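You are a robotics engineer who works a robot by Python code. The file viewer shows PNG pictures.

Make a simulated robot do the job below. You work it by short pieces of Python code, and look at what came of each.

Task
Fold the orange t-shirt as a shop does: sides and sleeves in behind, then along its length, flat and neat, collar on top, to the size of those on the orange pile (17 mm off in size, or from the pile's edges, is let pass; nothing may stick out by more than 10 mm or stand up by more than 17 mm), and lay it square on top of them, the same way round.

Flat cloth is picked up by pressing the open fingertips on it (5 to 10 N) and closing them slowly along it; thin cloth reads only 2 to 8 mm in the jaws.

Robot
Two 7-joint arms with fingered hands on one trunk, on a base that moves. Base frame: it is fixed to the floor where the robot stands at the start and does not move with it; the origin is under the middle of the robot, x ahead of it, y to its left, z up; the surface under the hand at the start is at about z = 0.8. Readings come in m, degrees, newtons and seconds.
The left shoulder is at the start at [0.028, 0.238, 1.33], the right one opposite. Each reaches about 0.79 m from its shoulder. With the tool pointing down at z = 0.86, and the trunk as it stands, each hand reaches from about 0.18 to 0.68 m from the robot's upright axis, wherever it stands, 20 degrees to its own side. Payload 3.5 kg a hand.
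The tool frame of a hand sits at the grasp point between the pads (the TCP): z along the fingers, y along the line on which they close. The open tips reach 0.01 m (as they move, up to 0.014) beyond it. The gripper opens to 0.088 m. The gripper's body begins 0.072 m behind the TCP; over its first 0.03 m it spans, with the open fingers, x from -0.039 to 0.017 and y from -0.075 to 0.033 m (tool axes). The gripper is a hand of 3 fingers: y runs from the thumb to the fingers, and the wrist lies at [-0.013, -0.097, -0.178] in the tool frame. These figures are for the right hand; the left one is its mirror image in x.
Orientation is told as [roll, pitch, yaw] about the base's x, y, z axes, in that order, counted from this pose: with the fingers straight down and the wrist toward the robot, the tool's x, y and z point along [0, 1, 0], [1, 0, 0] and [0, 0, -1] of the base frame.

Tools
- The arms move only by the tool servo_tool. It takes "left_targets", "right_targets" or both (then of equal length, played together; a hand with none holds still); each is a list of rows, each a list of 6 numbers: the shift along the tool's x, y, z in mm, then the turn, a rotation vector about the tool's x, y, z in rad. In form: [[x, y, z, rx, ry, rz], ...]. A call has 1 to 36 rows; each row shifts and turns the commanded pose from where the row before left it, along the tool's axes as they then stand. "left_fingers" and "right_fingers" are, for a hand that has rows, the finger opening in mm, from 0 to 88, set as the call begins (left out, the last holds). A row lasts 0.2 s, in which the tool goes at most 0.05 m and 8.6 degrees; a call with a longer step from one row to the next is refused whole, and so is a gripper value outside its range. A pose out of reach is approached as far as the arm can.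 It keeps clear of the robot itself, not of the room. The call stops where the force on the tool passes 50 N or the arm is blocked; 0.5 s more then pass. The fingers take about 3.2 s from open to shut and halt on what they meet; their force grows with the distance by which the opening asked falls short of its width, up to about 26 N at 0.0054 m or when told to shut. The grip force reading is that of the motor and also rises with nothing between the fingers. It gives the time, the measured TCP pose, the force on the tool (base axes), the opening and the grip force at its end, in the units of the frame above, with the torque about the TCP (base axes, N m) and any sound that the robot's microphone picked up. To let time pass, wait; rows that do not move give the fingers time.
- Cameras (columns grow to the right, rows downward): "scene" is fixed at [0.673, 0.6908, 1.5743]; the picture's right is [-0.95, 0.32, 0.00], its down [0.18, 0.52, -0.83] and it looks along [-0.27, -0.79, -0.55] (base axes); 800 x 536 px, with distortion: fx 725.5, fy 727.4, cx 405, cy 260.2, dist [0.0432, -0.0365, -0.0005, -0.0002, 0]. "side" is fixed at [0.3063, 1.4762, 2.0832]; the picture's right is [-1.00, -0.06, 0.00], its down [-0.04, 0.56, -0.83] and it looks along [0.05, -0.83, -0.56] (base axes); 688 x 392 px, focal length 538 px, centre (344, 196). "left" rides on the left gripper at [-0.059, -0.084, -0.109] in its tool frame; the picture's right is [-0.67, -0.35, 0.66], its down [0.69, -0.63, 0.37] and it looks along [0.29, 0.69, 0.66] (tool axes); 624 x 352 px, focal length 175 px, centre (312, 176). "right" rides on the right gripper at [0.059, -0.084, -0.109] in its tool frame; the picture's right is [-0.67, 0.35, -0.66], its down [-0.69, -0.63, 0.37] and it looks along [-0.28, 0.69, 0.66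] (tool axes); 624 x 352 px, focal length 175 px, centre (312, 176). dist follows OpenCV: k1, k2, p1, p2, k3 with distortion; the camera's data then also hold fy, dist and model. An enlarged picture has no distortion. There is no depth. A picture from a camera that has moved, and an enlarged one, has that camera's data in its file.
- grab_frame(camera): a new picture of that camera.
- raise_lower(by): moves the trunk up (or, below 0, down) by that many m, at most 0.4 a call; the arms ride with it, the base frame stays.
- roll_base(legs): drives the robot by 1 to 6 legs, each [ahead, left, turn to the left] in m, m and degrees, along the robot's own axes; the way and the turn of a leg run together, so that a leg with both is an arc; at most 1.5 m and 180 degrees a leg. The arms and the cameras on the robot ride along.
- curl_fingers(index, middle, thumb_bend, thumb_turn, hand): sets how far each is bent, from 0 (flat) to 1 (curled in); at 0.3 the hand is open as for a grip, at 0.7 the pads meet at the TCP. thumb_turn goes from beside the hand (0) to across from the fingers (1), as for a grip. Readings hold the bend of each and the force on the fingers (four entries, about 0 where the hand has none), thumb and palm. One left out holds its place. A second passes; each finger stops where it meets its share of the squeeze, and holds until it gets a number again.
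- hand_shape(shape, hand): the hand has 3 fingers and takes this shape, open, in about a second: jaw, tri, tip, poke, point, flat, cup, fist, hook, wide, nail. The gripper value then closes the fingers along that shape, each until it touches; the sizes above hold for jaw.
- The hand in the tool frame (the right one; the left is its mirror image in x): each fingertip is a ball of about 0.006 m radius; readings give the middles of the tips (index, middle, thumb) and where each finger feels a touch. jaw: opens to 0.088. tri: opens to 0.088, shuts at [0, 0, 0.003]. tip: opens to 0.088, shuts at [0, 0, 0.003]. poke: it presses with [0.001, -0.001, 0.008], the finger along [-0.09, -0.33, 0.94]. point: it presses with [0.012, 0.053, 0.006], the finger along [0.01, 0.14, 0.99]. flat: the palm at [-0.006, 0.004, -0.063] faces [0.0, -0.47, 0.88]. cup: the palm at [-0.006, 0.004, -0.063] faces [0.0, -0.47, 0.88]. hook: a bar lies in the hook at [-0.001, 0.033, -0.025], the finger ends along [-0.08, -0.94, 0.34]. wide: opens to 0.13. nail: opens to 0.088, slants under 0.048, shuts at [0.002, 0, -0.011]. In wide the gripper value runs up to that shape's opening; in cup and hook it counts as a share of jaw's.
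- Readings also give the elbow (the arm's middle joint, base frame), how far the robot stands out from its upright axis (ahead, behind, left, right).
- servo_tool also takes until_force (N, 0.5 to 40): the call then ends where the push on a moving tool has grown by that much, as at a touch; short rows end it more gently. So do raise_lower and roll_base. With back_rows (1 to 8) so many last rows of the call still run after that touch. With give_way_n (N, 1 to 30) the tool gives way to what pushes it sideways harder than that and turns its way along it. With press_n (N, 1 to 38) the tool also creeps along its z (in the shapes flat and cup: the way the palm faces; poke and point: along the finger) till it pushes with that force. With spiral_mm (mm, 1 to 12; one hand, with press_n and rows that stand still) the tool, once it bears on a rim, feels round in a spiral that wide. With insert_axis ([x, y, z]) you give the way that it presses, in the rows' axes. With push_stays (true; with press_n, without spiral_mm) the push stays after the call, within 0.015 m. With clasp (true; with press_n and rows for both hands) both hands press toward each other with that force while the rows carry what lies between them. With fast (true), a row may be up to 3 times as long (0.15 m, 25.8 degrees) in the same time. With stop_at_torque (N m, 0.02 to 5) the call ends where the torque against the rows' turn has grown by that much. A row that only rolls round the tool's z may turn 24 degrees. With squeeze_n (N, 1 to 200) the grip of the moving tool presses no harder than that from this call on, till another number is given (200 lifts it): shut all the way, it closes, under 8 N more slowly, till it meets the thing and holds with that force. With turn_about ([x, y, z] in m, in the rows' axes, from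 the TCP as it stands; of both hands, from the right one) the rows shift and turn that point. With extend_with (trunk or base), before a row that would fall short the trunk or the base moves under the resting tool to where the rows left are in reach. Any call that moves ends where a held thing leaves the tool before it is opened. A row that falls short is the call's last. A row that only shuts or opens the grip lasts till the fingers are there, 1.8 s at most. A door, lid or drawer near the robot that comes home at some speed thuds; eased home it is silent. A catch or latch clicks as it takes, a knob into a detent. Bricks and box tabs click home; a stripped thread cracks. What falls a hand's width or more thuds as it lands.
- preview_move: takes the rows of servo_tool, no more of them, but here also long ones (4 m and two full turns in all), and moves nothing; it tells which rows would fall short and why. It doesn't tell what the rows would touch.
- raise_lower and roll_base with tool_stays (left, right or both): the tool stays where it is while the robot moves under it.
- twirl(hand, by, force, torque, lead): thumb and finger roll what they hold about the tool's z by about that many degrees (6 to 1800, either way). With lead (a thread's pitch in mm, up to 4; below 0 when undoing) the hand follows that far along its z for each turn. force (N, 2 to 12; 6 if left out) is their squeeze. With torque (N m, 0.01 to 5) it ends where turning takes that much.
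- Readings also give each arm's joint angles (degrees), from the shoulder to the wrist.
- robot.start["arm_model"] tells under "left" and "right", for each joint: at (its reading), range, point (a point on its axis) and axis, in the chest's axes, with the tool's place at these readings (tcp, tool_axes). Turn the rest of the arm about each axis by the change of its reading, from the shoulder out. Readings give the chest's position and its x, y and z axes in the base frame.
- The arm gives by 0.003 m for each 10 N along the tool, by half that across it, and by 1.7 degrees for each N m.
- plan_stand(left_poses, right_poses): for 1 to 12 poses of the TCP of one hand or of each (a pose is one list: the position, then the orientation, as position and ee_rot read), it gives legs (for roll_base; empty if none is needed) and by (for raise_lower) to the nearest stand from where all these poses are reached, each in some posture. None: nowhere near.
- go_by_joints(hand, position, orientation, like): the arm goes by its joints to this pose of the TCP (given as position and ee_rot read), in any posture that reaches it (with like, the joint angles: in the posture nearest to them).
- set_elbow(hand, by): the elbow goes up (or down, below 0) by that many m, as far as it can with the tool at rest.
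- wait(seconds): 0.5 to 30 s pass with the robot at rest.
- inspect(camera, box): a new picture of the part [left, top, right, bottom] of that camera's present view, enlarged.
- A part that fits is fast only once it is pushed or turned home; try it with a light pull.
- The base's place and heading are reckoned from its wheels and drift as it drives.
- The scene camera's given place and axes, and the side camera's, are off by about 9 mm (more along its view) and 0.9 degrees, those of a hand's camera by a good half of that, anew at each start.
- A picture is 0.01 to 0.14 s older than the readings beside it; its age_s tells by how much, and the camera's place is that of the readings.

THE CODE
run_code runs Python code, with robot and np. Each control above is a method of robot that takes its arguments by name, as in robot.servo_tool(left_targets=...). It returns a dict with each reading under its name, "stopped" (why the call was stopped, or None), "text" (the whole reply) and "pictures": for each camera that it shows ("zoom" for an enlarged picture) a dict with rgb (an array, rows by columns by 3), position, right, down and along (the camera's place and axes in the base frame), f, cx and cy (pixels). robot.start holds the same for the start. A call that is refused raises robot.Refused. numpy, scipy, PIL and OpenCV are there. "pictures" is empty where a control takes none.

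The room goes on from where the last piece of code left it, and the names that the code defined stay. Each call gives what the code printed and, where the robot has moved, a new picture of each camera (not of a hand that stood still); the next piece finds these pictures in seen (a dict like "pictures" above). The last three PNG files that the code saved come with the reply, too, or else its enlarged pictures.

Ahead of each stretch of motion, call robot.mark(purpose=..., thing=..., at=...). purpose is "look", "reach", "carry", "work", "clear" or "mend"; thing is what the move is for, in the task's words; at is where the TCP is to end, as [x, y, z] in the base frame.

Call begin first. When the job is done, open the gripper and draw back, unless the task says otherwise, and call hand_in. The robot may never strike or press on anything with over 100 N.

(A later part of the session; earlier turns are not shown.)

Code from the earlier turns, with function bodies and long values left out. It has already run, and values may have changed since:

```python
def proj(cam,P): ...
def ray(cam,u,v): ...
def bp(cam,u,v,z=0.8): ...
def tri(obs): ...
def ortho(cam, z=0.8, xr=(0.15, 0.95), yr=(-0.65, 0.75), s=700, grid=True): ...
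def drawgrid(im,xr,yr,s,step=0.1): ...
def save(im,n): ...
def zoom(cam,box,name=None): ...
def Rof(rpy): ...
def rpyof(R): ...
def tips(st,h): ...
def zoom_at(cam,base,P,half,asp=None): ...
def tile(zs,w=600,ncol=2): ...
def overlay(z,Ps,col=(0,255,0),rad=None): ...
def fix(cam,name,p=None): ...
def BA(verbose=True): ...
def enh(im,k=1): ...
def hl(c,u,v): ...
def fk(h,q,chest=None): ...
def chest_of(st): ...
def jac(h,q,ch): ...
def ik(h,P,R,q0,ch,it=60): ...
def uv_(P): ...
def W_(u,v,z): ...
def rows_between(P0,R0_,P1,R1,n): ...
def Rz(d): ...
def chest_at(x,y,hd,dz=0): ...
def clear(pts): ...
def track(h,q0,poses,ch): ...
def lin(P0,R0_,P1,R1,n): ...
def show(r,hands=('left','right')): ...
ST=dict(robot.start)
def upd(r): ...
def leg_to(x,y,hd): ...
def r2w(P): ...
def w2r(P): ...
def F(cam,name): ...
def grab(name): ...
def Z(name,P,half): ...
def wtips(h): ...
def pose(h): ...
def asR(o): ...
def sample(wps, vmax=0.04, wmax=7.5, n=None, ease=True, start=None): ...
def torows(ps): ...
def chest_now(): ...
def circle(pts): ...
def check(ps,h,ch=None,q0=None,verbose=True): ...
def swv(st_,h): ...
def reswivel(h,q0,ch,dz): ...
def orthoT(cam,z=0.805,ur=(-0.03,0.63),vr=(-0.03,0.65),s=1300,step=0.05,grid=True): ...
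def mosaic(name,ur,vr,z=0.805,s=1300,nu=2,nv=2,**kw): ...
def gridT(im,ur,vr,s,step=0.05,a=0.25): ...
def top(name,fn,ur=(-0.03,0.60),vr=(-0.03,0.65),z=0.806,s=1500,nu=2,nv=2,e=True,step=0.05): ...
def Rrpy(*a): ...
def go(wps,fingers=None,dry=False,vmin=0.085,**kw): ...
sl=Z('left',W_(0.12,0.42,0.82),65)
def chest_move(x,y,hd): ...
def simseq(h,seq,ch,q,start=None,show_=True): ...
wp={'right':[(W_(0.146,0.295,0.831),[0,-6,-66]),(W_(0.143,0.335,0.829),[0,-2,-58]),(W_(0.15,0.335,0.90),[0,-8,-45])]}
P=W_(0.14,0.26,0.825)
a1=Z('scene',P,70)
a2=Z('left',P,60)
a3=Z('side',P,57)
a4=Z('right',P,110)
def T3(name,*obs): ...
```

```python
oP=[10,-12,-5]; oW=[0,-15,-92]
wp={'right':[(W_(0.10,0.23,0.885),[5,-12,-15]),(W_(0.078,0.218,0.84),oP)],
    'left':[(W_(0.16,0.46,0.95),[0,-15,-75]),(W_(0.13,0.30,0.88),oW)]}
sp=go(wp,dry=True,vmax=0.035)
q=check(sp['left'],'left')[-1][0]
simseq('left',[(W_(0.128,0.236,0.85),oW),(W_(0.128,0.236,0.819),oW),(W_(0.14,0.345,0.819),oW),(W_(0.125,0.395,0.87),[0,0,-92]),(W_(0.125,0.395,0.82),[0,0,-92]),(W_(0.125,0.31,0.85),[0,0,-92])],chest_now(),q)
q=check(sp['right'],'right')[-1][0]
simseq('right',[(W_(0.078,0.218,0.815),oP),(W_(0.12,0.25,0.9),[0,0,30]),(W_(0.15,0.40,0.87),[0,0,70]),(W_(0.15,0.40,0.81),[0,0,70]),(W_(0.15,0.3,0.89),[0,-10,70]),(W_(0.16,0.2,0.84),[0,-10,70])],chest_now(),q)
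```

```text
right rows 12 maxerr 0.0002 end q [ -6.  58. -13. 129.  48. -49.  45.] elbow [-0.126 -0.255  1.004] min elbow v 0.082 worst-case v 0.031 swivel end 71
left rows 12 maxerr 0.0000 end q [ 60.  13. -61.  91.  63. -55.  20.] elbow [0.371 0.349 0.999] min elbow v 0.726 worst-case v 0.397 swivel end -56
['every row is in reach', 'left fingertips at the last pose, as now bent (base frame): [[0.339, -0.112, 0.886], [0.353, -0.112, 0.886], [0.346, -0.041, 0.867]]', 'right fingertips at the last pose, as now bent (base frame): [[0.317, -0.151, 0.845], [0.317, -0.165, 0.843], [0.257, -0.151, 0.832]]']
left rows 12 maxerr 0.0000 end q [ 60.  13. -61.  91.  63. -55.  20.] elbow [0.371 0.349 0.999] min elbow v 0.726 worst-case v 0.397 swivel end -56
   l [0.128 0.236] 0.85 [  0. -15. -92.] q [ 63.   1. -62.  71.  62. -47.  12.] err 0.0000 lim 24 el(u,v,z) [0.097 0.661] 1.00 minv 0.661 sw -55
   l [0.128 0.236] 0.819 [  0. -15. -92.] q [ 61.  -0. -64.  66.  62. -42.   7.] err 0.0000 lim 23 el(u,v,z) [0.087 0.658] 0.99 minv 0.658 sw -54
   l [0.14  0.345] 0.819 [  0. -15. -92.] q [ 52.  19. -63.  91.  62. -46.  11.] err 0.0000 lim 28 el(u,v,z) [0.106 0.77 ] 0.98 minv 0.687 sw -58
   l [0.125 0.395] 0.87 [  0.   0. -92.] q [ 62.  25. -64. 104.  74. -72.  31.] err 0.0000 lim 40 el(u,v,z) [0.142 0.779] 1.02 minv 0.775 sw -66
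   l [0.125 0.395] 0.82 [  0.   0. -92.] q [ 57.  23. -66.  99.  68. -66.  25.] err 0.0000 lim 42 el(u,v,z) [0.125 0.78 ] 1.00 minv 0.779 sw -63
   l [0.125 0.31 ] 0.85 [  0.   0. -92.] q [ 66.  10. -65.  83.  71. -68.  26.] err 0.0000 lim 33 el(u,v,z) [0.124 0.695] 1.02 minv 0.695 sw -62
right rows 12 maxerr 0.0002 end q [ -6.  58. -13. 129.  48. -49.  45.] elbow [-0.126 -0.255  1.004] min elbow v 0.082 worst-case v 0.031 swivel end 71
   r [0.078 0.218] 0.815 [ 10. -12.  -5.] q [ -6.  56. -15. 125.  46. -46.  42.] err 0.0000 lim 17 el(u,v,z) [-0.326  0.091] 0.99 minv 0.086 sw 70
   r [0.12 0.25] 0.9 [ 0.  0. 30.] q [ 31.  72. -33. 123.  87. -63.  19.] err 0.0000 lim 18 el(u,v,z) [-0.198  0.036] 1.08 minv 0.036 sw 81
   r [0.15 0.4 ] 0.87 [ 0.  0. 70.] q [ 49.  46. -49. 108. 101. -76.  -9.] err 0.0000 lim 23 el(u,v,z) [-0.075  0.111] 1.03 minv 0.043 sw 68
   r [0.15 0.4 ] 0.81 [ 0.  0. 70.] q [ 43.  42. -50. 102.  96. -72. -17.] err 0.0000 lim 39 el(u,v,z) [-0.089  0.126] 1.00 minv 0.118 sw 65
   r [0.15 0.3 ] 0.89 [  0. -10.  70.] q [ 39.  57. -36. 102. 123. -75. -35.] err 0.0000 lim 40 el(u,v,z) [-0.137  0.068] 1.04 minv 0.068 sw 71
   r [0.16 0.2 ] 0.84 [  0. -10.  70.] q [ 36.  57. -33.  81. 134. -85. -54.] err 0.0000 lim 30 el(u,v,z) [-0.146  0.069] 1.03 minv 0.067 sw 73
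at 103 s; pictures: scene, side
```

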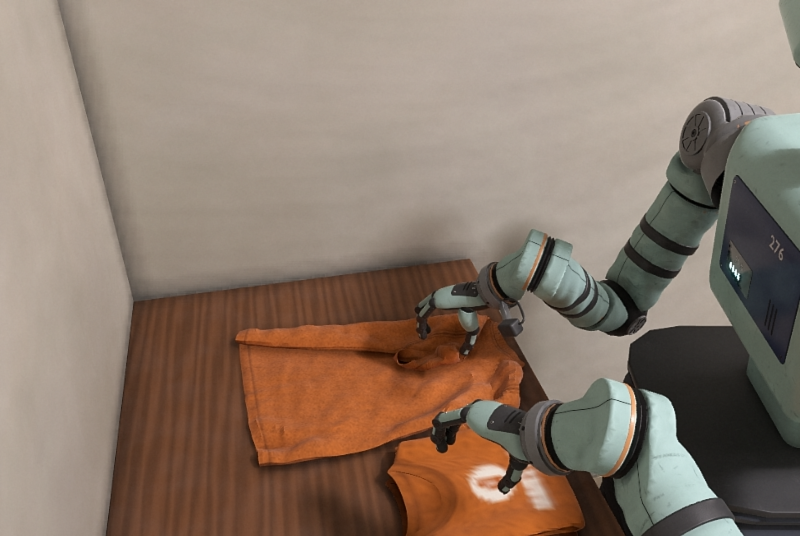

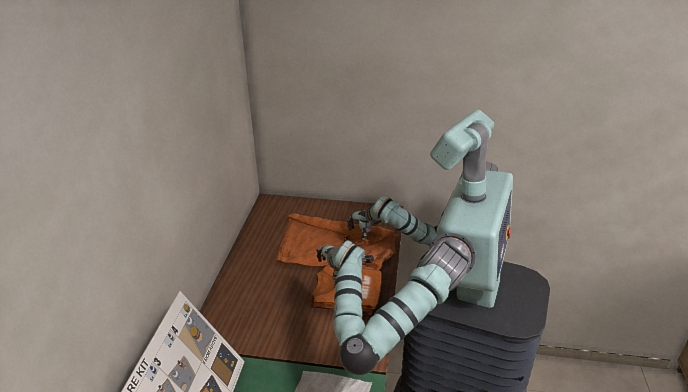

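```python
ch=chest_now()
for oP in ([0,0,-15],[10,0,-15],[10,5,-5],[15,8,-20],[0,5,0],[0,0,-30]):
    simseq('right',[(W_(0.10,0.23,0.88),oP),(W_(0.078,0.218,0.815),oP)],ch,ST['right_joint angles'])
```

```text
r [0.1  0.23] 0.88 [  0.   0. -15.] q [  11.   37.   -9.  133.   59. -109.   65.] err 0.0000 lim 10 el(u,v,z) [-0.236  0.142] 0.93 minv 0.142 sw 41
   r [0.078 0.218] 0.815 [  0.   0. -15.] q [  0.  36. -11. 129.  46. -91.  54.] err 0.0000 lim 12 el(u,v,z) [-0.289  0.154] 0.92 minv 0.146 sw 43
   r [0.1  0.23] 0.88 [ 10.   0. -15.] q [  7.  38.  -4. 131.  65. -99.  61.] err 0.0001 lim 10 el(u,v,z) [-0.254  0.138] 0.93 minv 0.138 sw 42
   r [0.078 0.218] 0.815 [ 10.   0. -15.] q [ -2.  34.  -4. 126.  55. -84.  47.] err 0.0000 lim 14 el(u,v,z) [-0.302  0.163] 0.92 minv 0.147 sw 42
   r [0.1  0.23] 0.88 [10.  5. -5.] q [  11.   35.   -0.  126.   78. -109.   53.] err 0.0000 lim 11 el(u,v,z) [-0.231  0.146] 0.92 minv 0.146 sw 37
   r [0.078 0.218] 0.815 [10.  5. -5.] q [  2.  29.   1. 122.  68. -97.  37.] err 0.0000 lim 19 el(u,v,z) [-0.276  0.179] 0.90 minv 0.158 sw 35
   r [0.1  0.23] 0.88 [ 15.   8. -20.] q [  11.   26.    4.  128.   75. -119.   68.] err 0.0000 lim 11 el(u,v,z) [-0.224  0.185] 0.90 minv 0.185 sw 27
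   r [0.078 0.218] 0.815 [ 15.   8. -20.] q [   2.   21.    5.  123.   64. -104.   50.] err 0.0000 lim 18 el(u,v,z) [-0.271  0.215] 0.89 minv 0.196 sw 26
   r [0.1  0.23] 0.88 [0. 5. 0.] q [  13.   38.   -6.  129.   73. -111.   50.] err 0.0000 lim 11 el(u,v,z) [-0.223  0.135] 0.93 minv 0.135 sw 41
   r [0.078 0.218] 0.815 [0. 5. 0.] q [  3.  34.  -5. 125.  62. -96.  35.] err 0.0000 lim 16 el(u,v,z) [-0.273  0.161] 0.91 minv 0.144 sw 40
   r [0.1  0.23] 0.88 [  0.   0. -30.] q [  11.   27.   -9.  134.   52. -124.   79.] err 0.0000 lim 10 el(u,v,z) [-0.222  0.186] 0.90 minv 0.186 sw 30
   r [0.078 0.218] 0.815 [  0.   0. -30.] q [   2.   32.  -14.  130.   39. -101.   72.] err 0.0000 lim 11 el(u,v,z) [-0.279  0.172] 0.91 minv 0.172 sw 38
at 103 s; pictures: none, as the robot has not moved
```

```python
oP=[12,3,-12]; oW=[0,-22,-92]
wp={'right':[(W_(0.095,0.23,0.885),oP),(W_(0.066,0.210,0.828),oP)],
    'left':[(W_(0.17,0.50,0.96),[0,-18,-72]),(W_(0.14,0.30,0.875),oW)]}
sp=go(wp,dry=True,vmax=0.035)
robot.mark(purpose='work',thing='orange t-shirt, stroke the curled cuff flat',at=list(W_(0.145,0.345,0.82)))
r=go(wp,vmax=0.035,fingers={'left':4,'right':4})
print(uv_(wtips('left')),wtips('left')[:,2],uv_(wtips('right')),wtips('right')[:,2])
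```

```text
right rows 14 maxerr 0.0002 end q [ -2.  30.   4. 126.  67. -95.  42.] elbow [-0.091 -0.159  0.907] min elbow v 0.153 worst-case v 0.028 swivel end 36
left rows 14 maxerr 0.0000 end q [ 56.  15. -60.  90.  60. -44.  13.] elbow [0.366 0.365 0.987] min elbow v 0.742 worst-case v 0.410 swivel end -55
['every row is in reach', 'left fingertips at the last pose, as now bent (base frame): [[0.349, -0.112, 0.885], [0.363, -0.112, 0.885], [0.356, -0.044, 0.858]]', 'right fingertips at the last pose, as now bent (base frame): [[0.304, -0.162, 0.825], [0.302, -0.175, 0.822], [0.244, -0.154, 0.828]]']
t 106.8 stopped None base [0.0017, 0.2193, -18.2] chest [0.0092, 0.2175, 1.1705]
right [0.274, -0.161, 0.8284] [12.0, 2.7, -12.3] F [0.5, 0.6, -0.6] w 0.0031 g 0.2 ff [0.0, 0.0, 0.0, 0.1, 0.1, 0.0] q [-2.2, 28.2, 4.7, 127.6, 66.4, -96.4, 42.2] el [-0.09, -0.154, 0.902] el_v 0.185
left [0.3547, -0.0774, 0.8745] [0.2, -22.1, -92.1] F [0.6, -0.7, 2.1] w 0.0039 g 0.0 ff [0.0, 0.0, 0.0, 0.1, 0.1, 0.1] q [55.7, 15.8, -60.2, 91.5, 59.9, -44.8, 13.7] el [0.366, 0.367, 0.985] el_v 0.743
   left joints allow a turn about the tool's z of : [120.0, -50.0]
   right joints allow a turn about the tool's z of : [80.0, -280.0]
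   stops so far : 1
[[0.134 0.291]
 [0.149 0.292]
 [0.139 0.306]] [0.875 0.875 0.868] [[0.074 0.214]
 [0.072 0.201]
 [0.057 0.211]] [0.826 0.823 0.825]
at 107 s; pictures: scene, right, left, side
```

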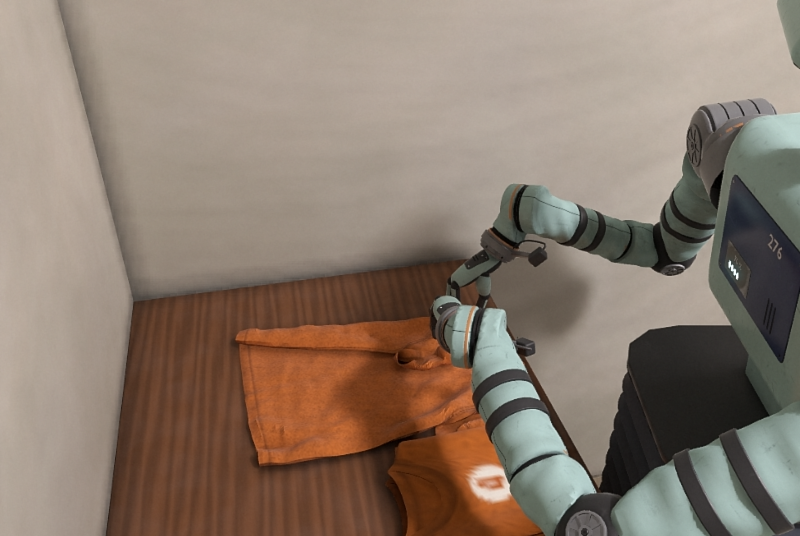

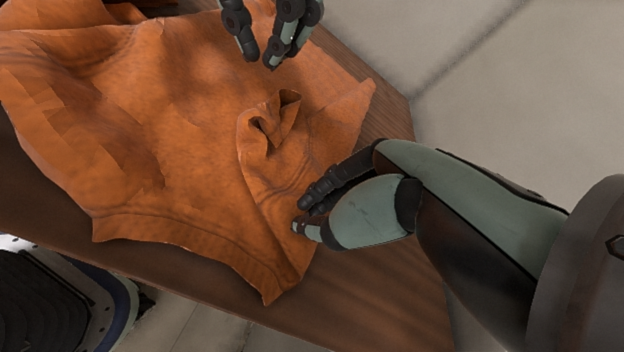

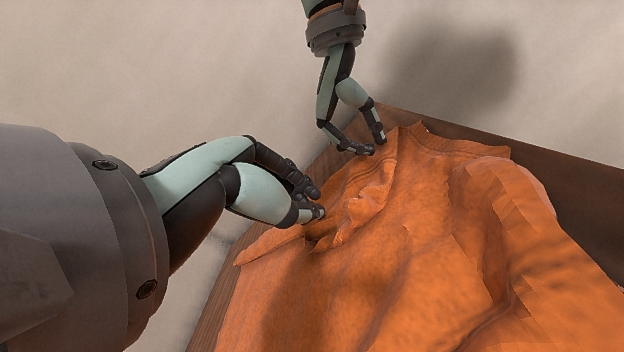

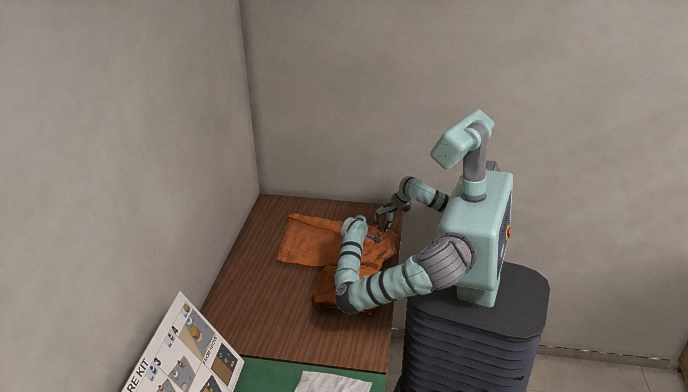

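```python
zb=Z('right',W_(0.14,0.26,0.82),75)
wp={'right':[(W_(0.066,0.210,0.820),oP),(W_(0.066,0.210,0.8155),oP)],
    'left':[(W_(0.136,0.238,0.848),oW),(W_(0.136,0.233,0.821),oW)]}
sp=go(wp,dry=True,vmax=0.018)
r=go(wp,vmax=0.018)
print(uv_(wtips('left')),wtips('left')[:,2],uv_(wtips('right')),wtips('right')[:,2])
zc=Z('right',W_(0.14,0.26,0.82),90); zd=Z('left',W_(0.14,0.26,0.82),110)
save(tile([dict(z,rgb=enh(z['rgb'],1.3)) for z in (zb,zc,zd)]),'z1.png')
```

```text
right rows 8 maxerr 0.0000 end q [ -3.  27.   4. 125.  65. -94.  39.] elbow [-0.091 -0.148  0.899] min elbow v 0.185 worst-case v 0.034 swivel end 33
left rows 8 maxerr 0.0001 end q [ 59.   2. -64.  67.  62. -32.   1.] elbow [0.336 0.296 0.987] min elbow v 0.670 worst-case v 0.343 swivel end -55
['every row is in reach', 'left fingertips at the last pose, as now bent (base frame): [[0.341, -0.152, 0.821], [0.355, -0.152, 0.821], [0.346, -0.137, 0.815]]', 'right fingertips at the last pose, as now bent (base frame): [[0.283, -0.157, 0.813], [0.28, -0.17, 0.811], [0.265, -0.158, 0.813]]']
t 108.8 stopped None base [0.0017, 0.2193, -18.2] chest [0.0091, 0.2174, 1.1705]
right [0.2738, -0.1604, 0.8161] [12.1, 3.2, -11.8] F [-1.0, -0.9, 1.1] w 0.0031 g 0.0 ff [0.0, 0.1, 0.1, 0.0, 0.0, 0.1] q [-2.6, 27.6, 4.0, 125.8, 65.3, -94.5, 40.0] el [-0.092, -0.15, 0.9] el_v 0.189
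left [0.3464, -0.1432, 0.821] [0.1, -22.1, -92.2] F [-0.5, 0.0, 2.1] w 0.0039 g 0.1 ff [0.0, 0.1, 0.0, 0.0, 0.0, 0.0] q [58.9, 2.2, -64.3, 67.6, 61.2, -32.4, 1.7] el [0.337, 0.299, 0.986] el_v 0.673
   left joints allow a turn about the tool's z of : [10.0, -30.0]
   right joints allow a turn about the tool's z of : [80.0, -280.0]
   stops so far : 1
[[0.132 0.224]
 [0.146 0.226]
 [0.136 0.24 ]] [0.822 0.822 0.815] [[0.074 0.214]
 [0.072 0.201]
 [0.057 0.212]] [0.814 0.811 0.813]
at 109 s; pictures: scene, right, left, side, z1.png
```

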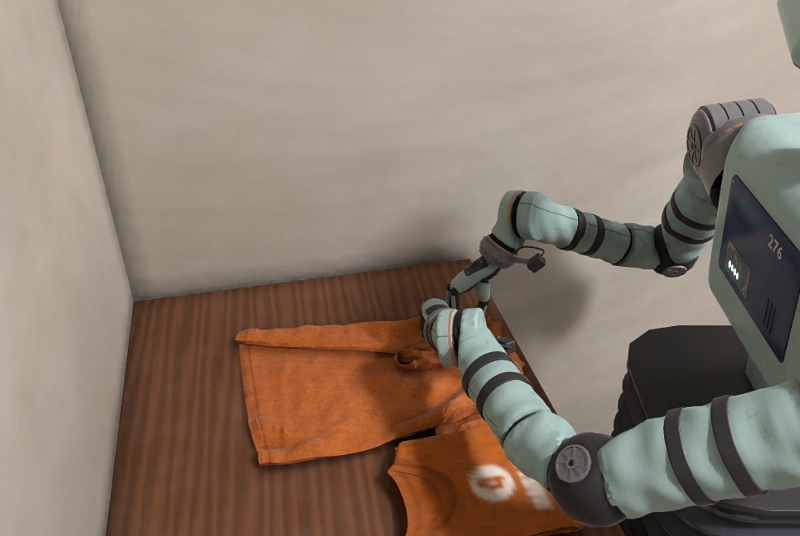

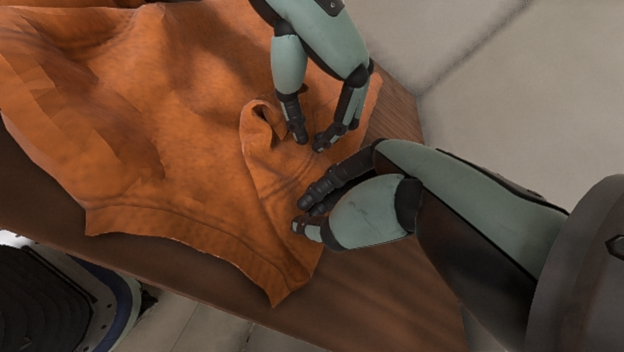

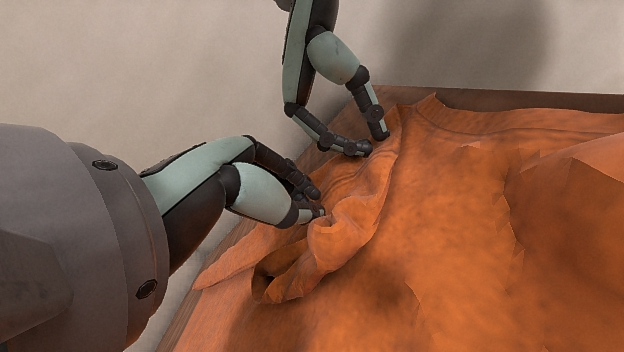

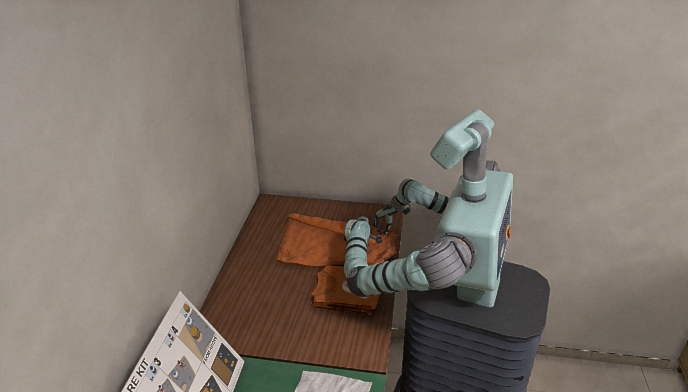

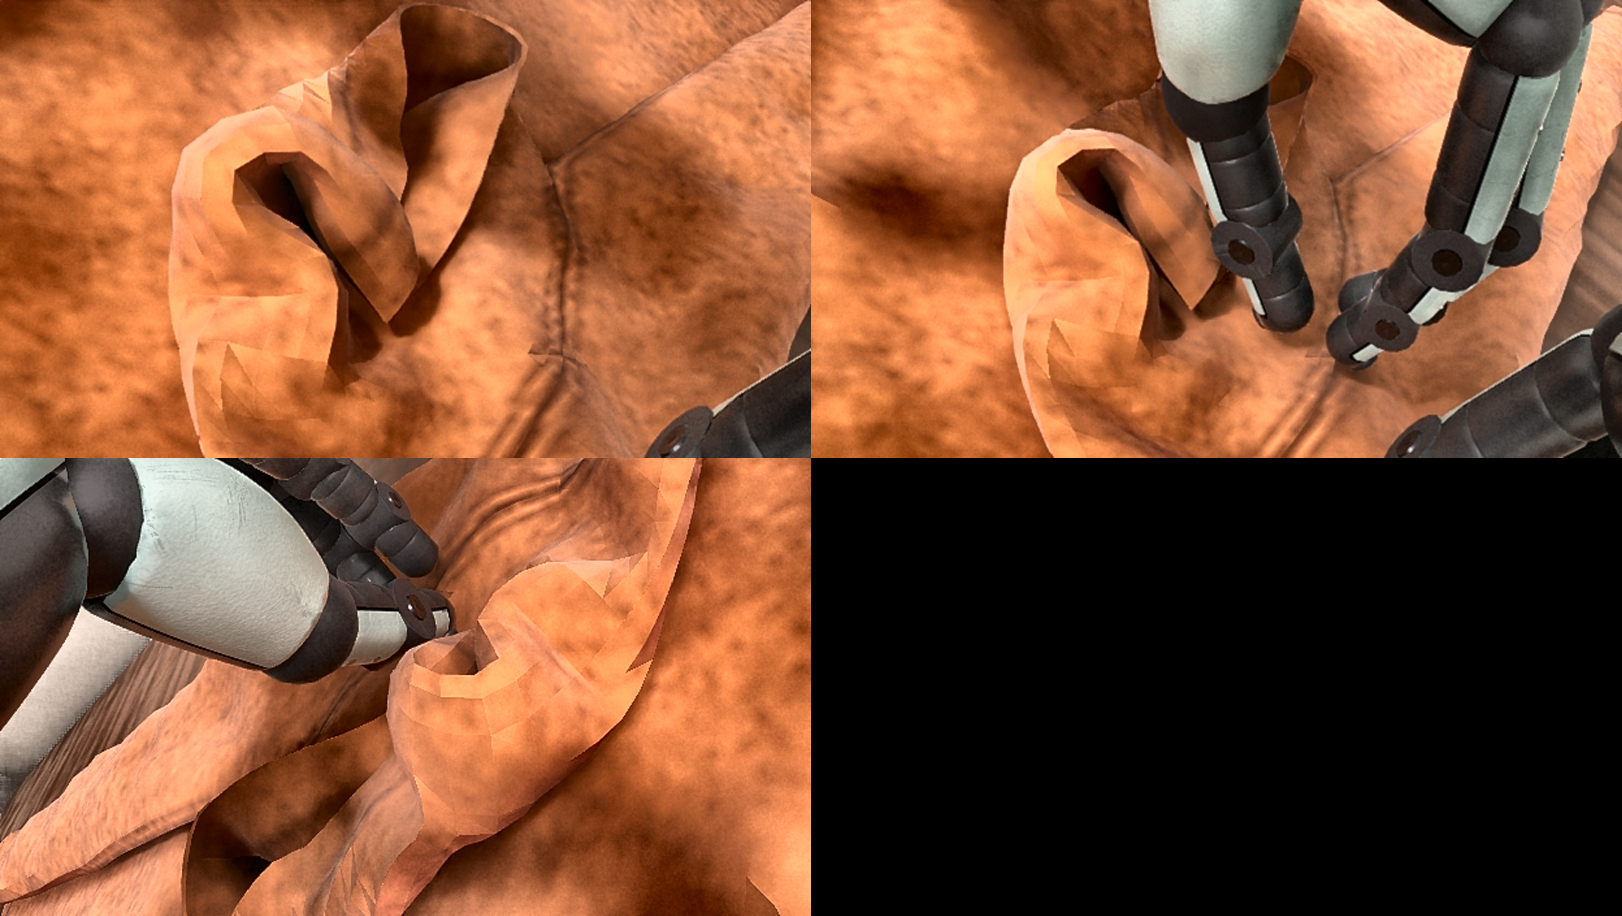

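```python
wp={'left':[(W_(0.139,0.262,0.819),[0,-10,-92]),(W_(0.147,0.305,0.8175),[0,-2,-92])]}
r=go(wp,vmax=0.012,wmax=5)
zc=Z('right',W_(0.14,0.28,0.82),100); zd=Z('left',W_(0.14,0.28,0.82),130)
save(tile([dict(z,rgb=enh(z['rgb'],1.3)) for z in (zc,zd)]),'z1.png')
```

```text
t 111.1 stopped None base [0.0017, 0.2193, -18.2] chest [0.0092, 0.2174, 1.1705]
left [0.3626, -0.0724, 0.8179] [0.2, -1.7, -92.0] F [-1.0, -1.1, 1.5] w 0.0036 g 0.0 ff [0.1, 0.0, 0.0, 0.0, 0.1, 0.0] q [64.4, 9.4, -66.5, 77.1, 70.3, -59.3, 17.7] el [0.37, 0.318, 1.014] el_v 0.695
   left joints allow a turn about the tool's z of : [60.0, -80.0]
   stops so far : 1
at 111 s; pictures: scene, left, side, z1.png
```

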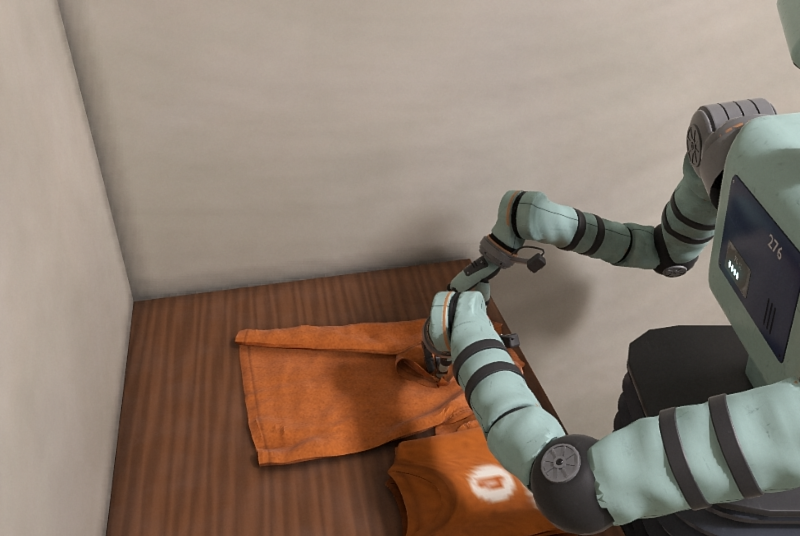

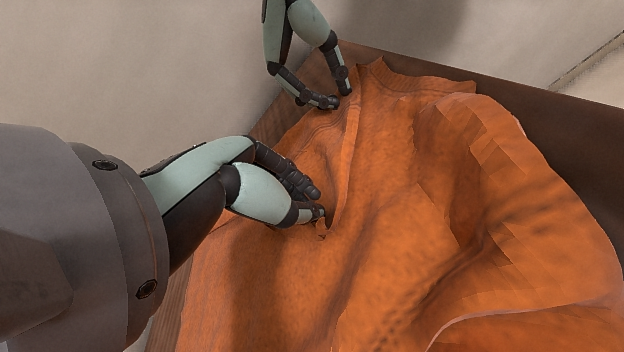

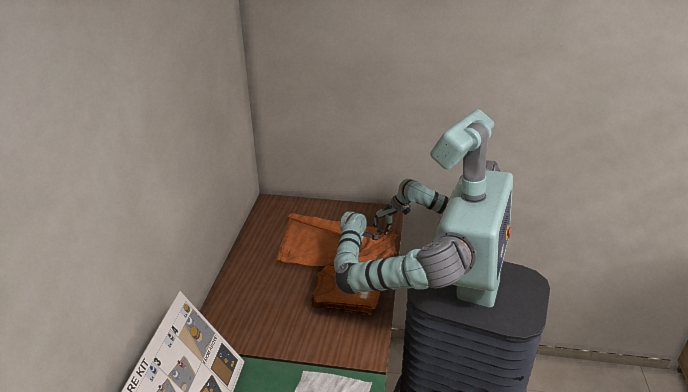

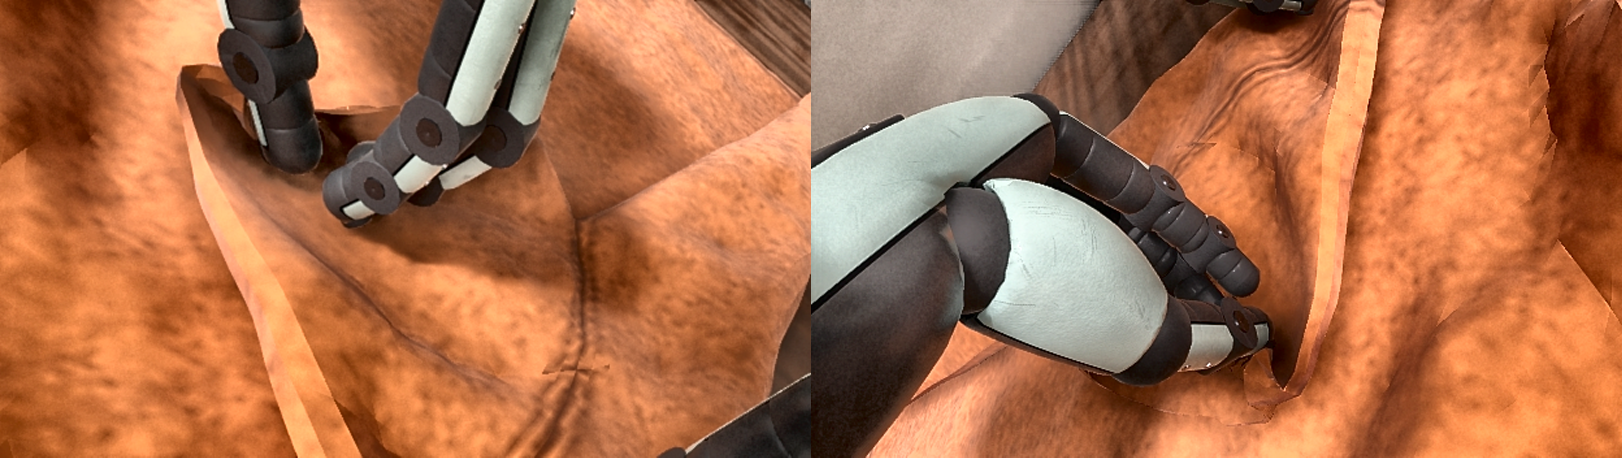

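```python
r=go({'left':[(W_(0.165,0.342,0.8175),[0,0,-92]),(W_(0.168,0.355,0.84),[0,0,-92])]},vmax=0.012)
robot.mark(purpose='reach',thing='orange t-shirt, left-hand sleeve',at=list(W_(0.12,0.40,0.82)))
r=go({'left':[(W_(0.14,0.405,0.89),[0,0,-92])]},vmax=0.03,fingers={'left':40})
zc=Z('right',W_(0.16,0.30,0.81),110); zd=Z('left',W_(0.12,0.42,0.82),120); ze=Z('right',W_(0.13,0.42,0.82),60); zf=Z('scene',W_(0.17,0.30,0.82),90)
save(tile([dict(z,rgb=enh(z['rgb'],1.3)) for z in (zc,zd,ze)]+[dict(zf,rgb=enh(zf['rgb']))]),'z1.png')
```

```text
t 113.3 stopped None base [0.0017, 0.2193, -18.2] chest [0.0093, 0.2177, 1.1705]
left [0.3875, -0.0253, 0.8401] [0.0, -0.2, -92.0] F [1.3, -0.7, 1.2] w 0.0036 g 0.1 ff [0.0, 0.0, 0.0, 0.0, 0.0, 0.1] q [64.4, 18.9, -65.1, 86.6, 75.8, -63.8, 18.8] el [0.393, 0.361, 1.026] el_v 0.74
   left joints allow a turn about the tool's z of : [80.0, -100.0]
   stops so far : 1
t 114.8 stopped None base [0.0017, 0.2193, -18.2] chest [0.0093, 0.218, 1.1705]
left [0.3644, 0.0279, 0.89] [-0.1, 0.3, -91.9] F [1.1, -1.0, 0.3] w 0.0385 g 0.1 ff [0.0, 0.0, 0.0, 0.0, 0.1, 0.1] q [65.3, 29.6, -63.9, 106.1, 78.7, -71.5, 31.1] el [0.412, 0.409, 1.048] el_v 0.789
   left joints allow a turn about the tool's z of : [260.0, -90.0]
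   stops so far : 1
at 115 s; pictures: scene, left, side, z1.png
```

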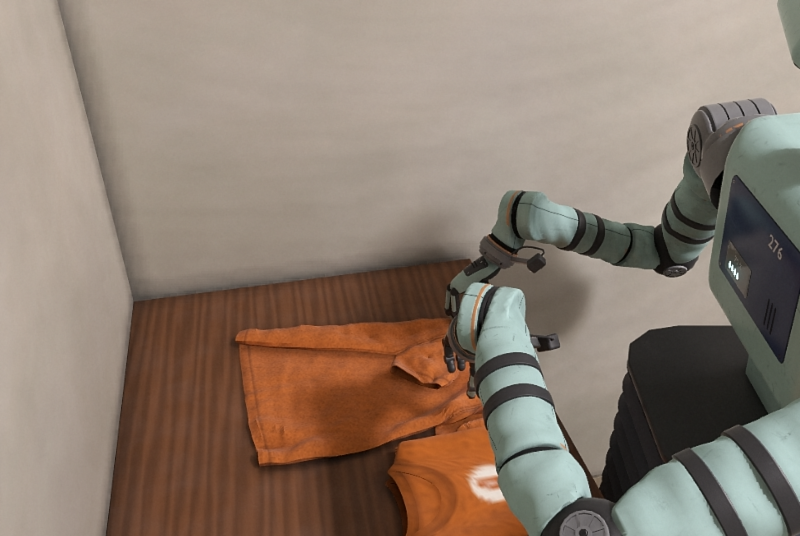

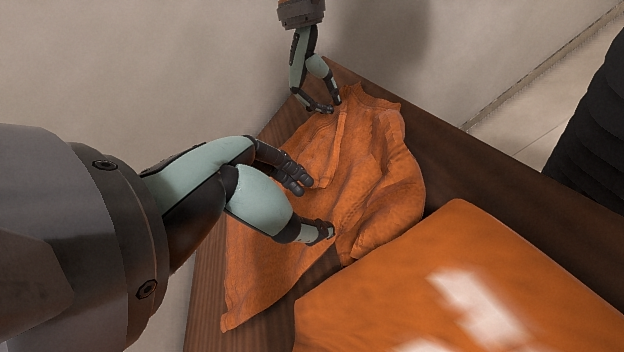

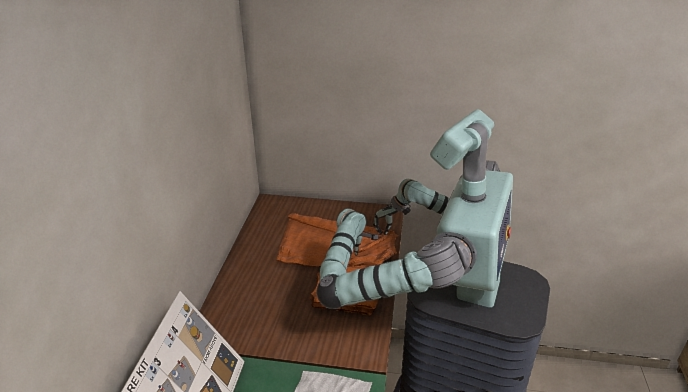

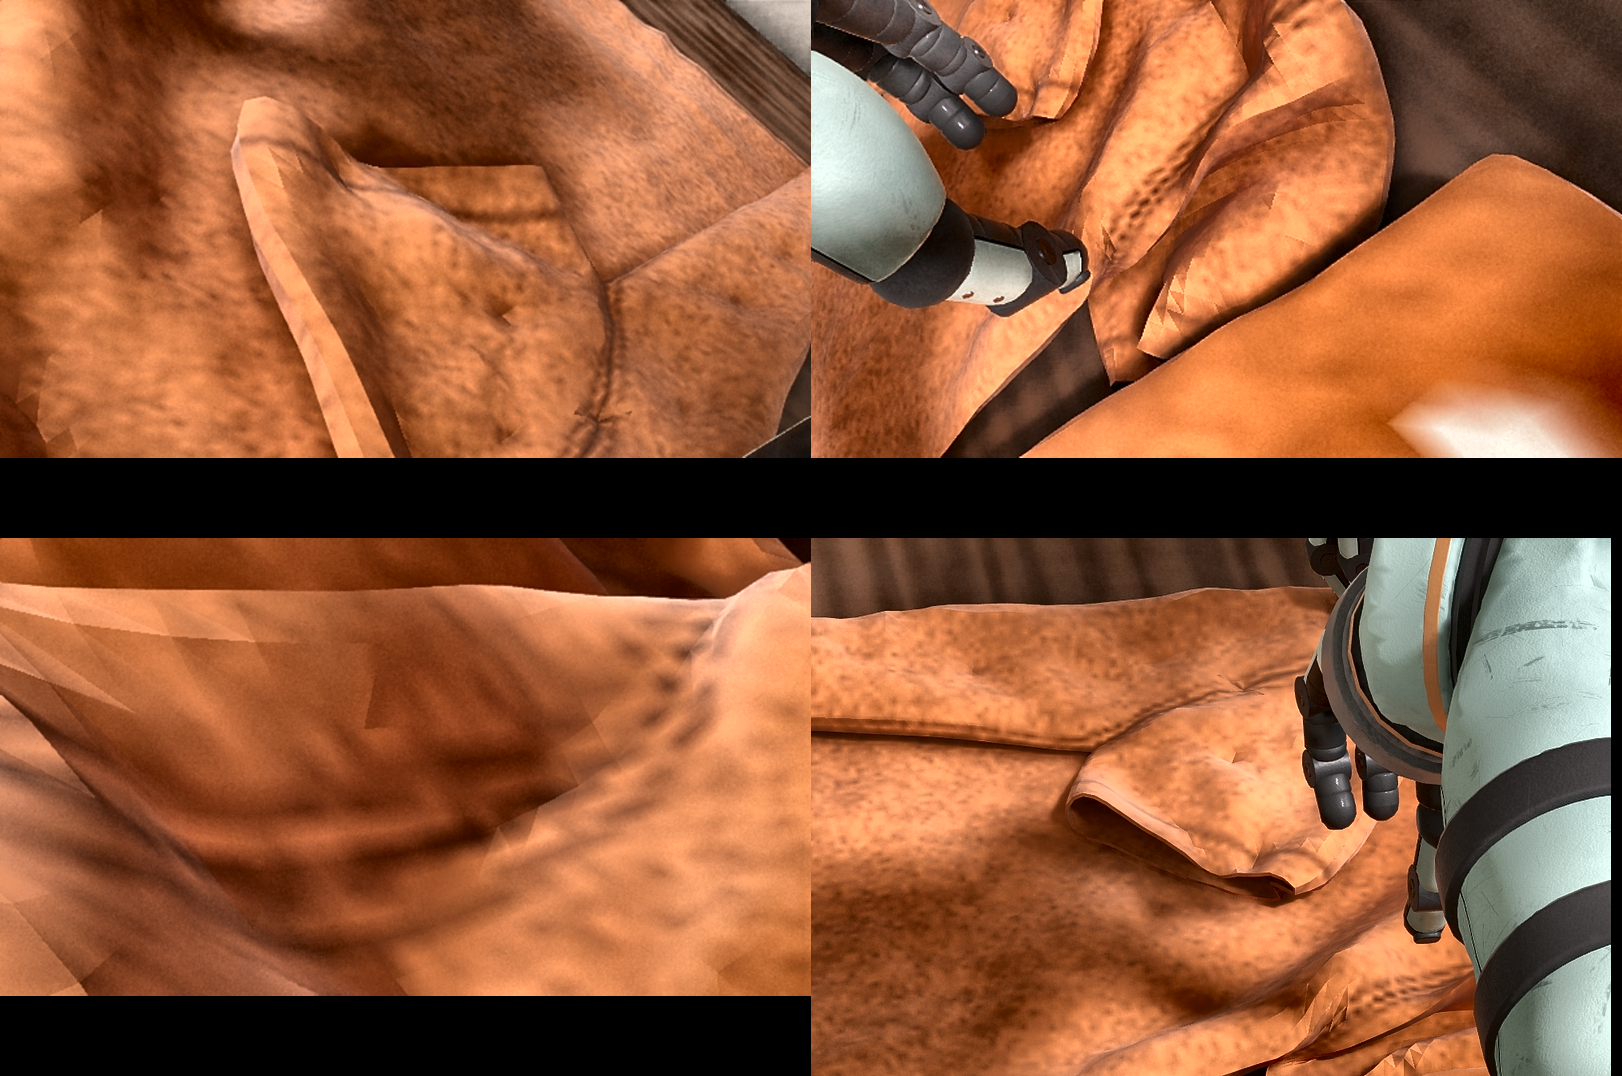

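```python
g1=Z('left',W_(0.12,0.41,0.82),85); g2=Z('right',W_(0.12,0.40,0.82),110)
T3('bulge far',(zd,329,348,1.3),(sl,255,213,1.4))
T3('armpit',(zd,299,262,1.3),(sl,357,115,1.4))
T3('cuffR top',(zc,255,98,1.3),(zf,1290-811,893-538,1))
T3('cuffR low',(zc,541,167,1.3),(zf,1070-811,795-538,1))
T3('armpitR',(zc,607,285,1.3),(zf,1092-811,750-538,1))
save(tile([dict(z,rgb=enh(z['rgb'],1.7)) for z in (g1,g2,sl)],ncol=1),'z1.png')
```

```text
bulge far [0.156 0.439] z 0.8320 [0. 0.]
armpit [0.158 0.406] z 0.8179 [0.001 0.001]
cuffR top [0.156 0.343] z 0.8193 [0.001 0.001]
cuffR low [0.217 0.283] z 0.8195 [0.001 0.001]
armpitR [0.201 0.246] z 0.8069 [0. 0.]
at 115 s; pictures: z1.png
```

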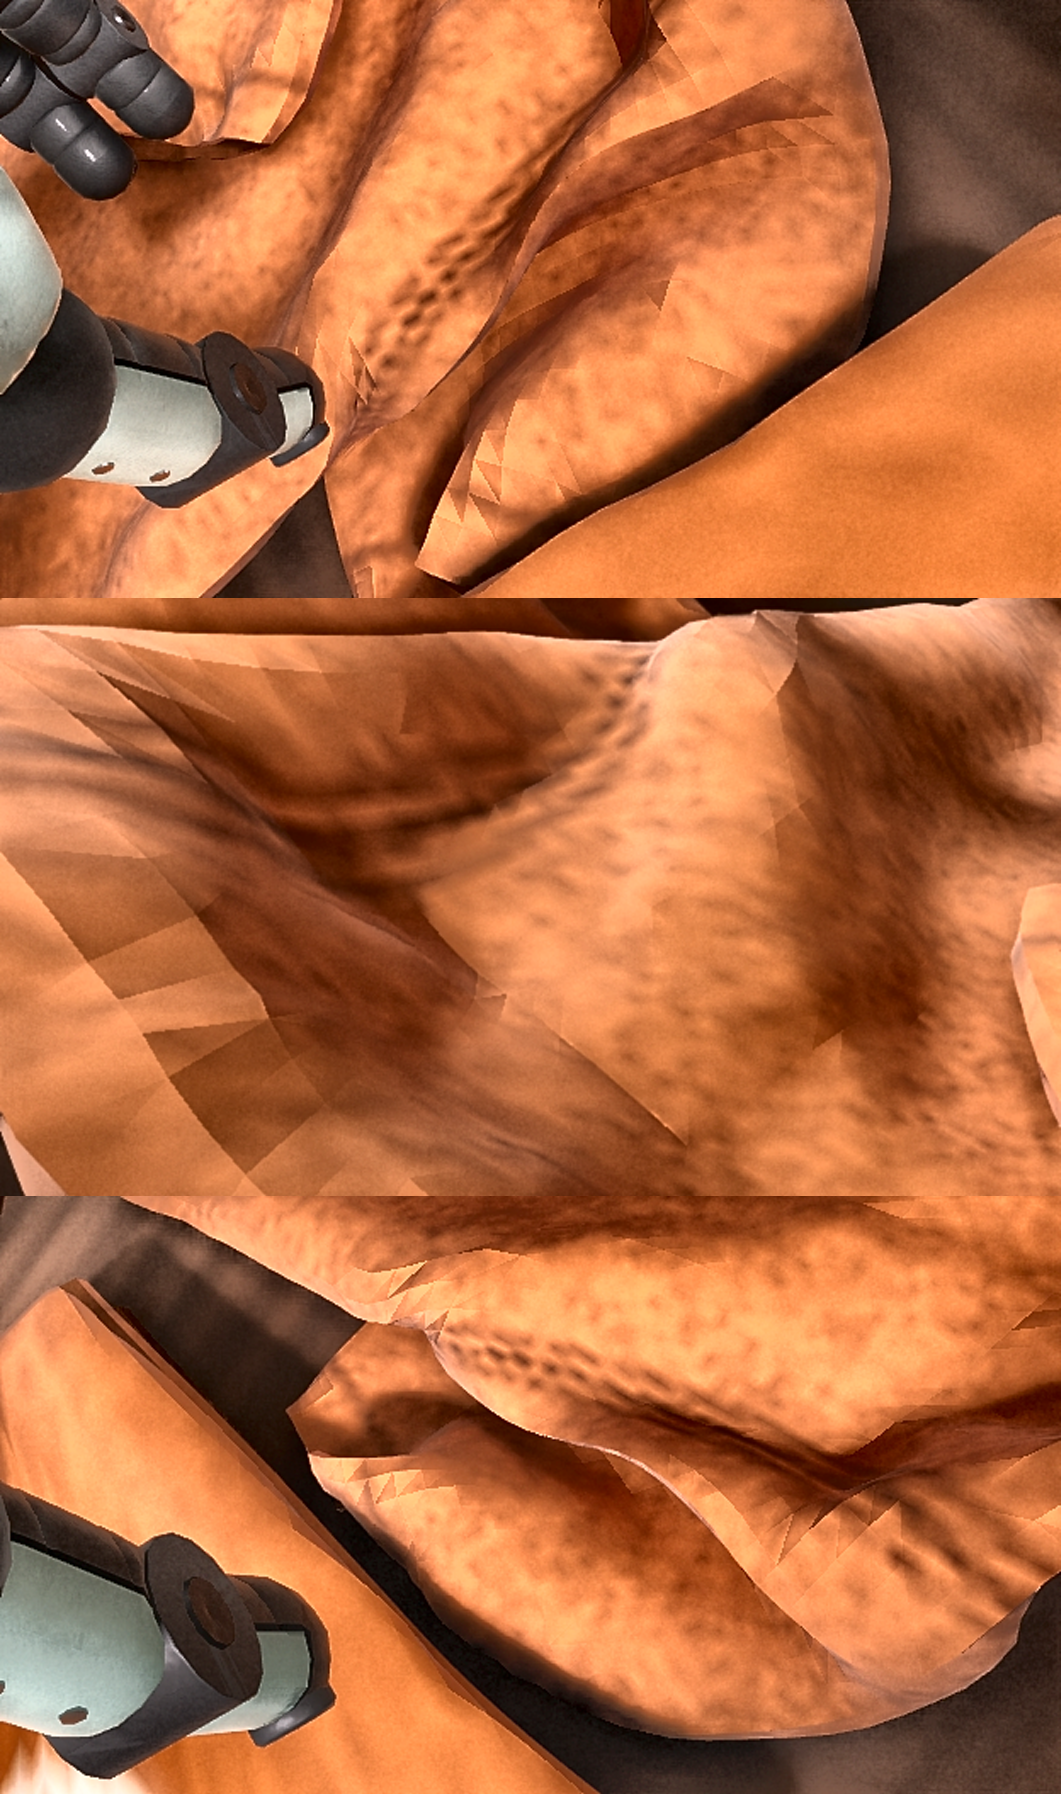

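```python
oW=[0,0,-92]
r=go({'left':[(W_(0.118,0.399,0.85),oW),(W_(0.115,0.398,0.821),oW)]},vmax=0.016,fingers={'left':36})
robot.mark(purpose='work',thing='orange t-shirt, draw the left-hand sleeve out and fold that side in',at=list(W_(0.118,0.32,0.845)))
r=upd(robot.servo_tool(left_targets=[[0]*6]*2,left_fingers=0)); show(r,['left'])
g1=Z('left',W_(0.12,0.41,0.82),130)
r=go({'left':[(W_(0.116,0.378,0.852),oW),(W_(0.118,0.335,0.858),oW)]},vmax=0.014)
g2=Z('left',W_(0.12,0.39,0.82),170)
save(tile([dict(z,rgb=enh(z['rgb'],1.5)) for z in (g1,g2)],ncol=1),'z1.png')
```

```text
t 116.8 stopped None base [0.0017, 0.2193, -18.2] chest [0.0091, 0.2178, 1.1705]
left [0.3392, 0.0217, 0.8209] [0.0, -0.2, -91.9] F [0.8, -0.2, 2.4] w 0.0354 g 0.2 ff [0.0, 0.0, 0.0, 0.0, 0.0, 0.1] q [57.6, 25.0, -68.4, 102.3, 66.7, -65.7, 29.2] el [0.386, 0.406, 1.003] el_v 0.784
   left joints allow a turn about the tool's z of : [250.0, -90.0]
   stops so far : 1
t 119.2 stopped None base [0.0017, 0.2193, -18.2] chest [0.0092, 0.2179, 1.1705]
left [0.3393, 0.0218, 0.8209] [0.0, -0.2, -91.9] F [0.8, -0.2, 2.3] w 0.0 g 26.3 ff [0.0, 0.0, 0.0, 0.1, 0.0, 0.0] q [57.6, 25.0, -68.4, 102.3, 66.7, -65.7, 29.2] el [0.386, 0.406, 1.003] el_v 0.784
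   left_mean force : [0.8, -0.21, 2.44]
   right_mean force : [-0.85, -0.68, 1.39]
   left joints allow a turn about the tool's z of : [250.0, -90.0]
   stops so far : 1
t 121.2 stopped None base [0.0017, 0.2193, -18.2] chest [0.0092, 0.2175, 1.1705]
left [0.3361, -0.041, 0.8581] [0.0, -0.1, -91.9] F [-1.3, 0.9, 0.9] w 0.0 g 26.3 ff [0.1, 0.1, 0.0, 0.0, 0.1, 0.0] q [66.0, 15.7, -67.1, 92.8, 71.4, -68.7, 31.4] el [0.388, 0.342, 1.028] el_v 0.72
   left joints allow a turn about the tool's z of : [90.0, -90.0]
   stops so far : 1
at 121 s; pictures: scene, left, side, z1.png
```

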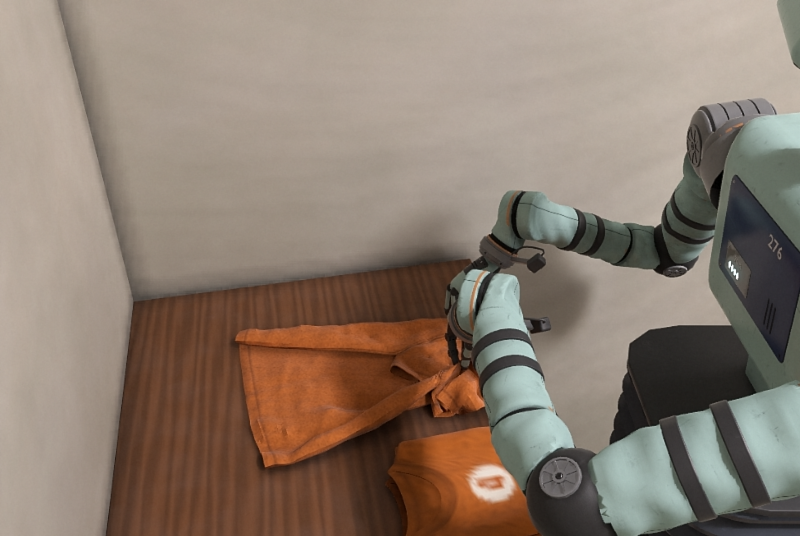

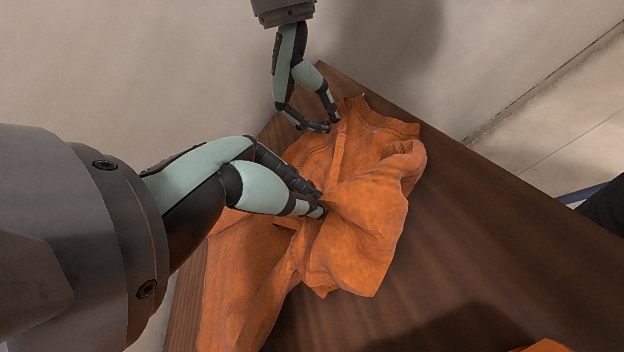

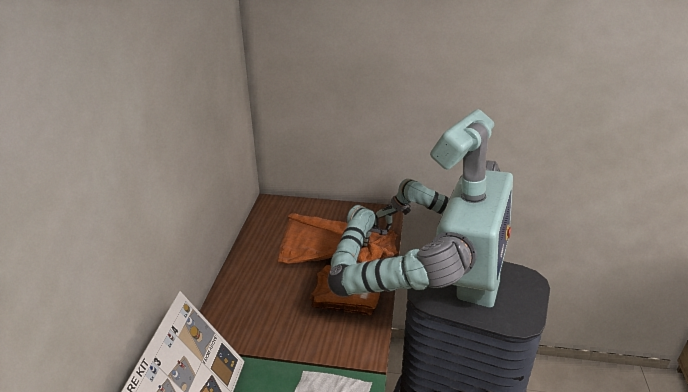

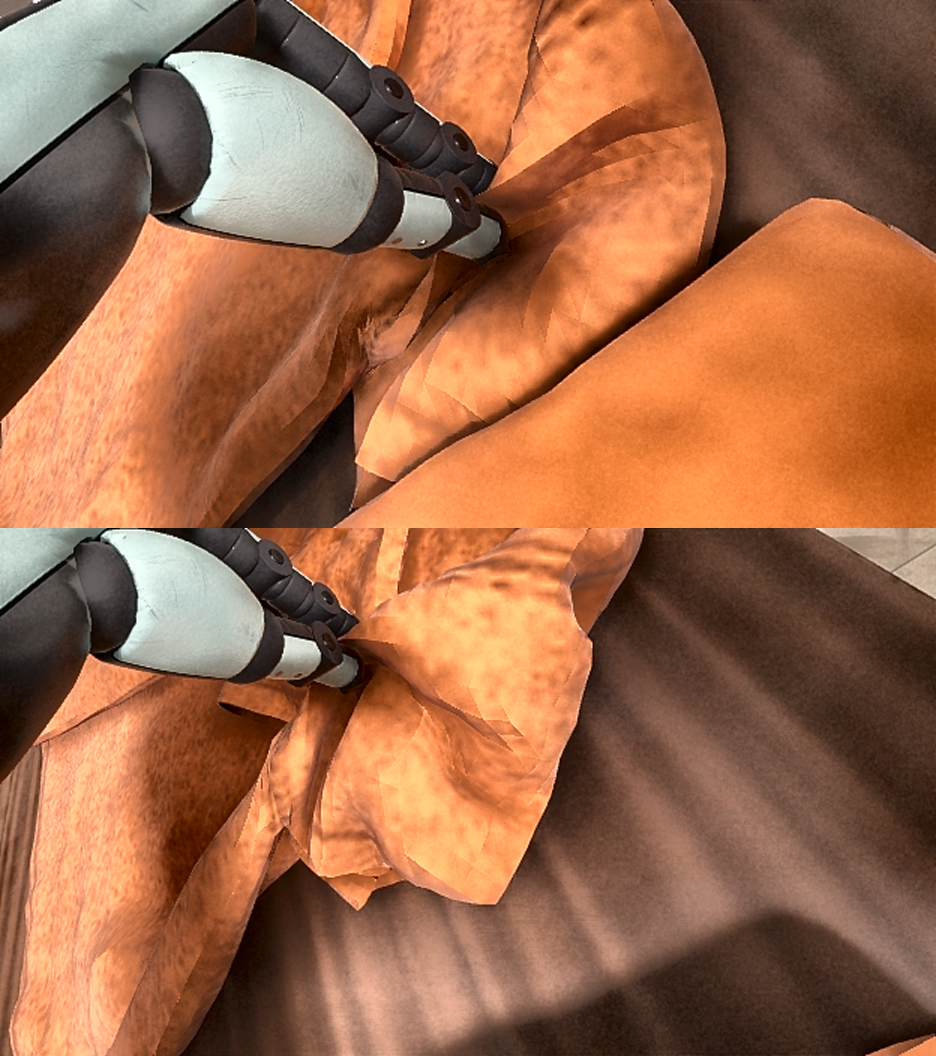

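```python
P=W_(0.14,0.37,0.825)
a1=Z('scene',P,75); a2=Z('right',W_(0.12,0.35,0.83),130); a3=Z('side',P,57)
save(enh(a1['rgb'],1.5),'z1.png'); save(tile([dict(z,rgb=enh(z['rgb'],1.6)) for z in (a2,a3)],ncol=1),'z2.png')
top('scene','o1.png',ur=(-0.03,0.47),vr=(0.05,0.5),s=2000,z=0.81);
```

```text
at 121 s; pictures: z1.png, z2.png, o1.png
```

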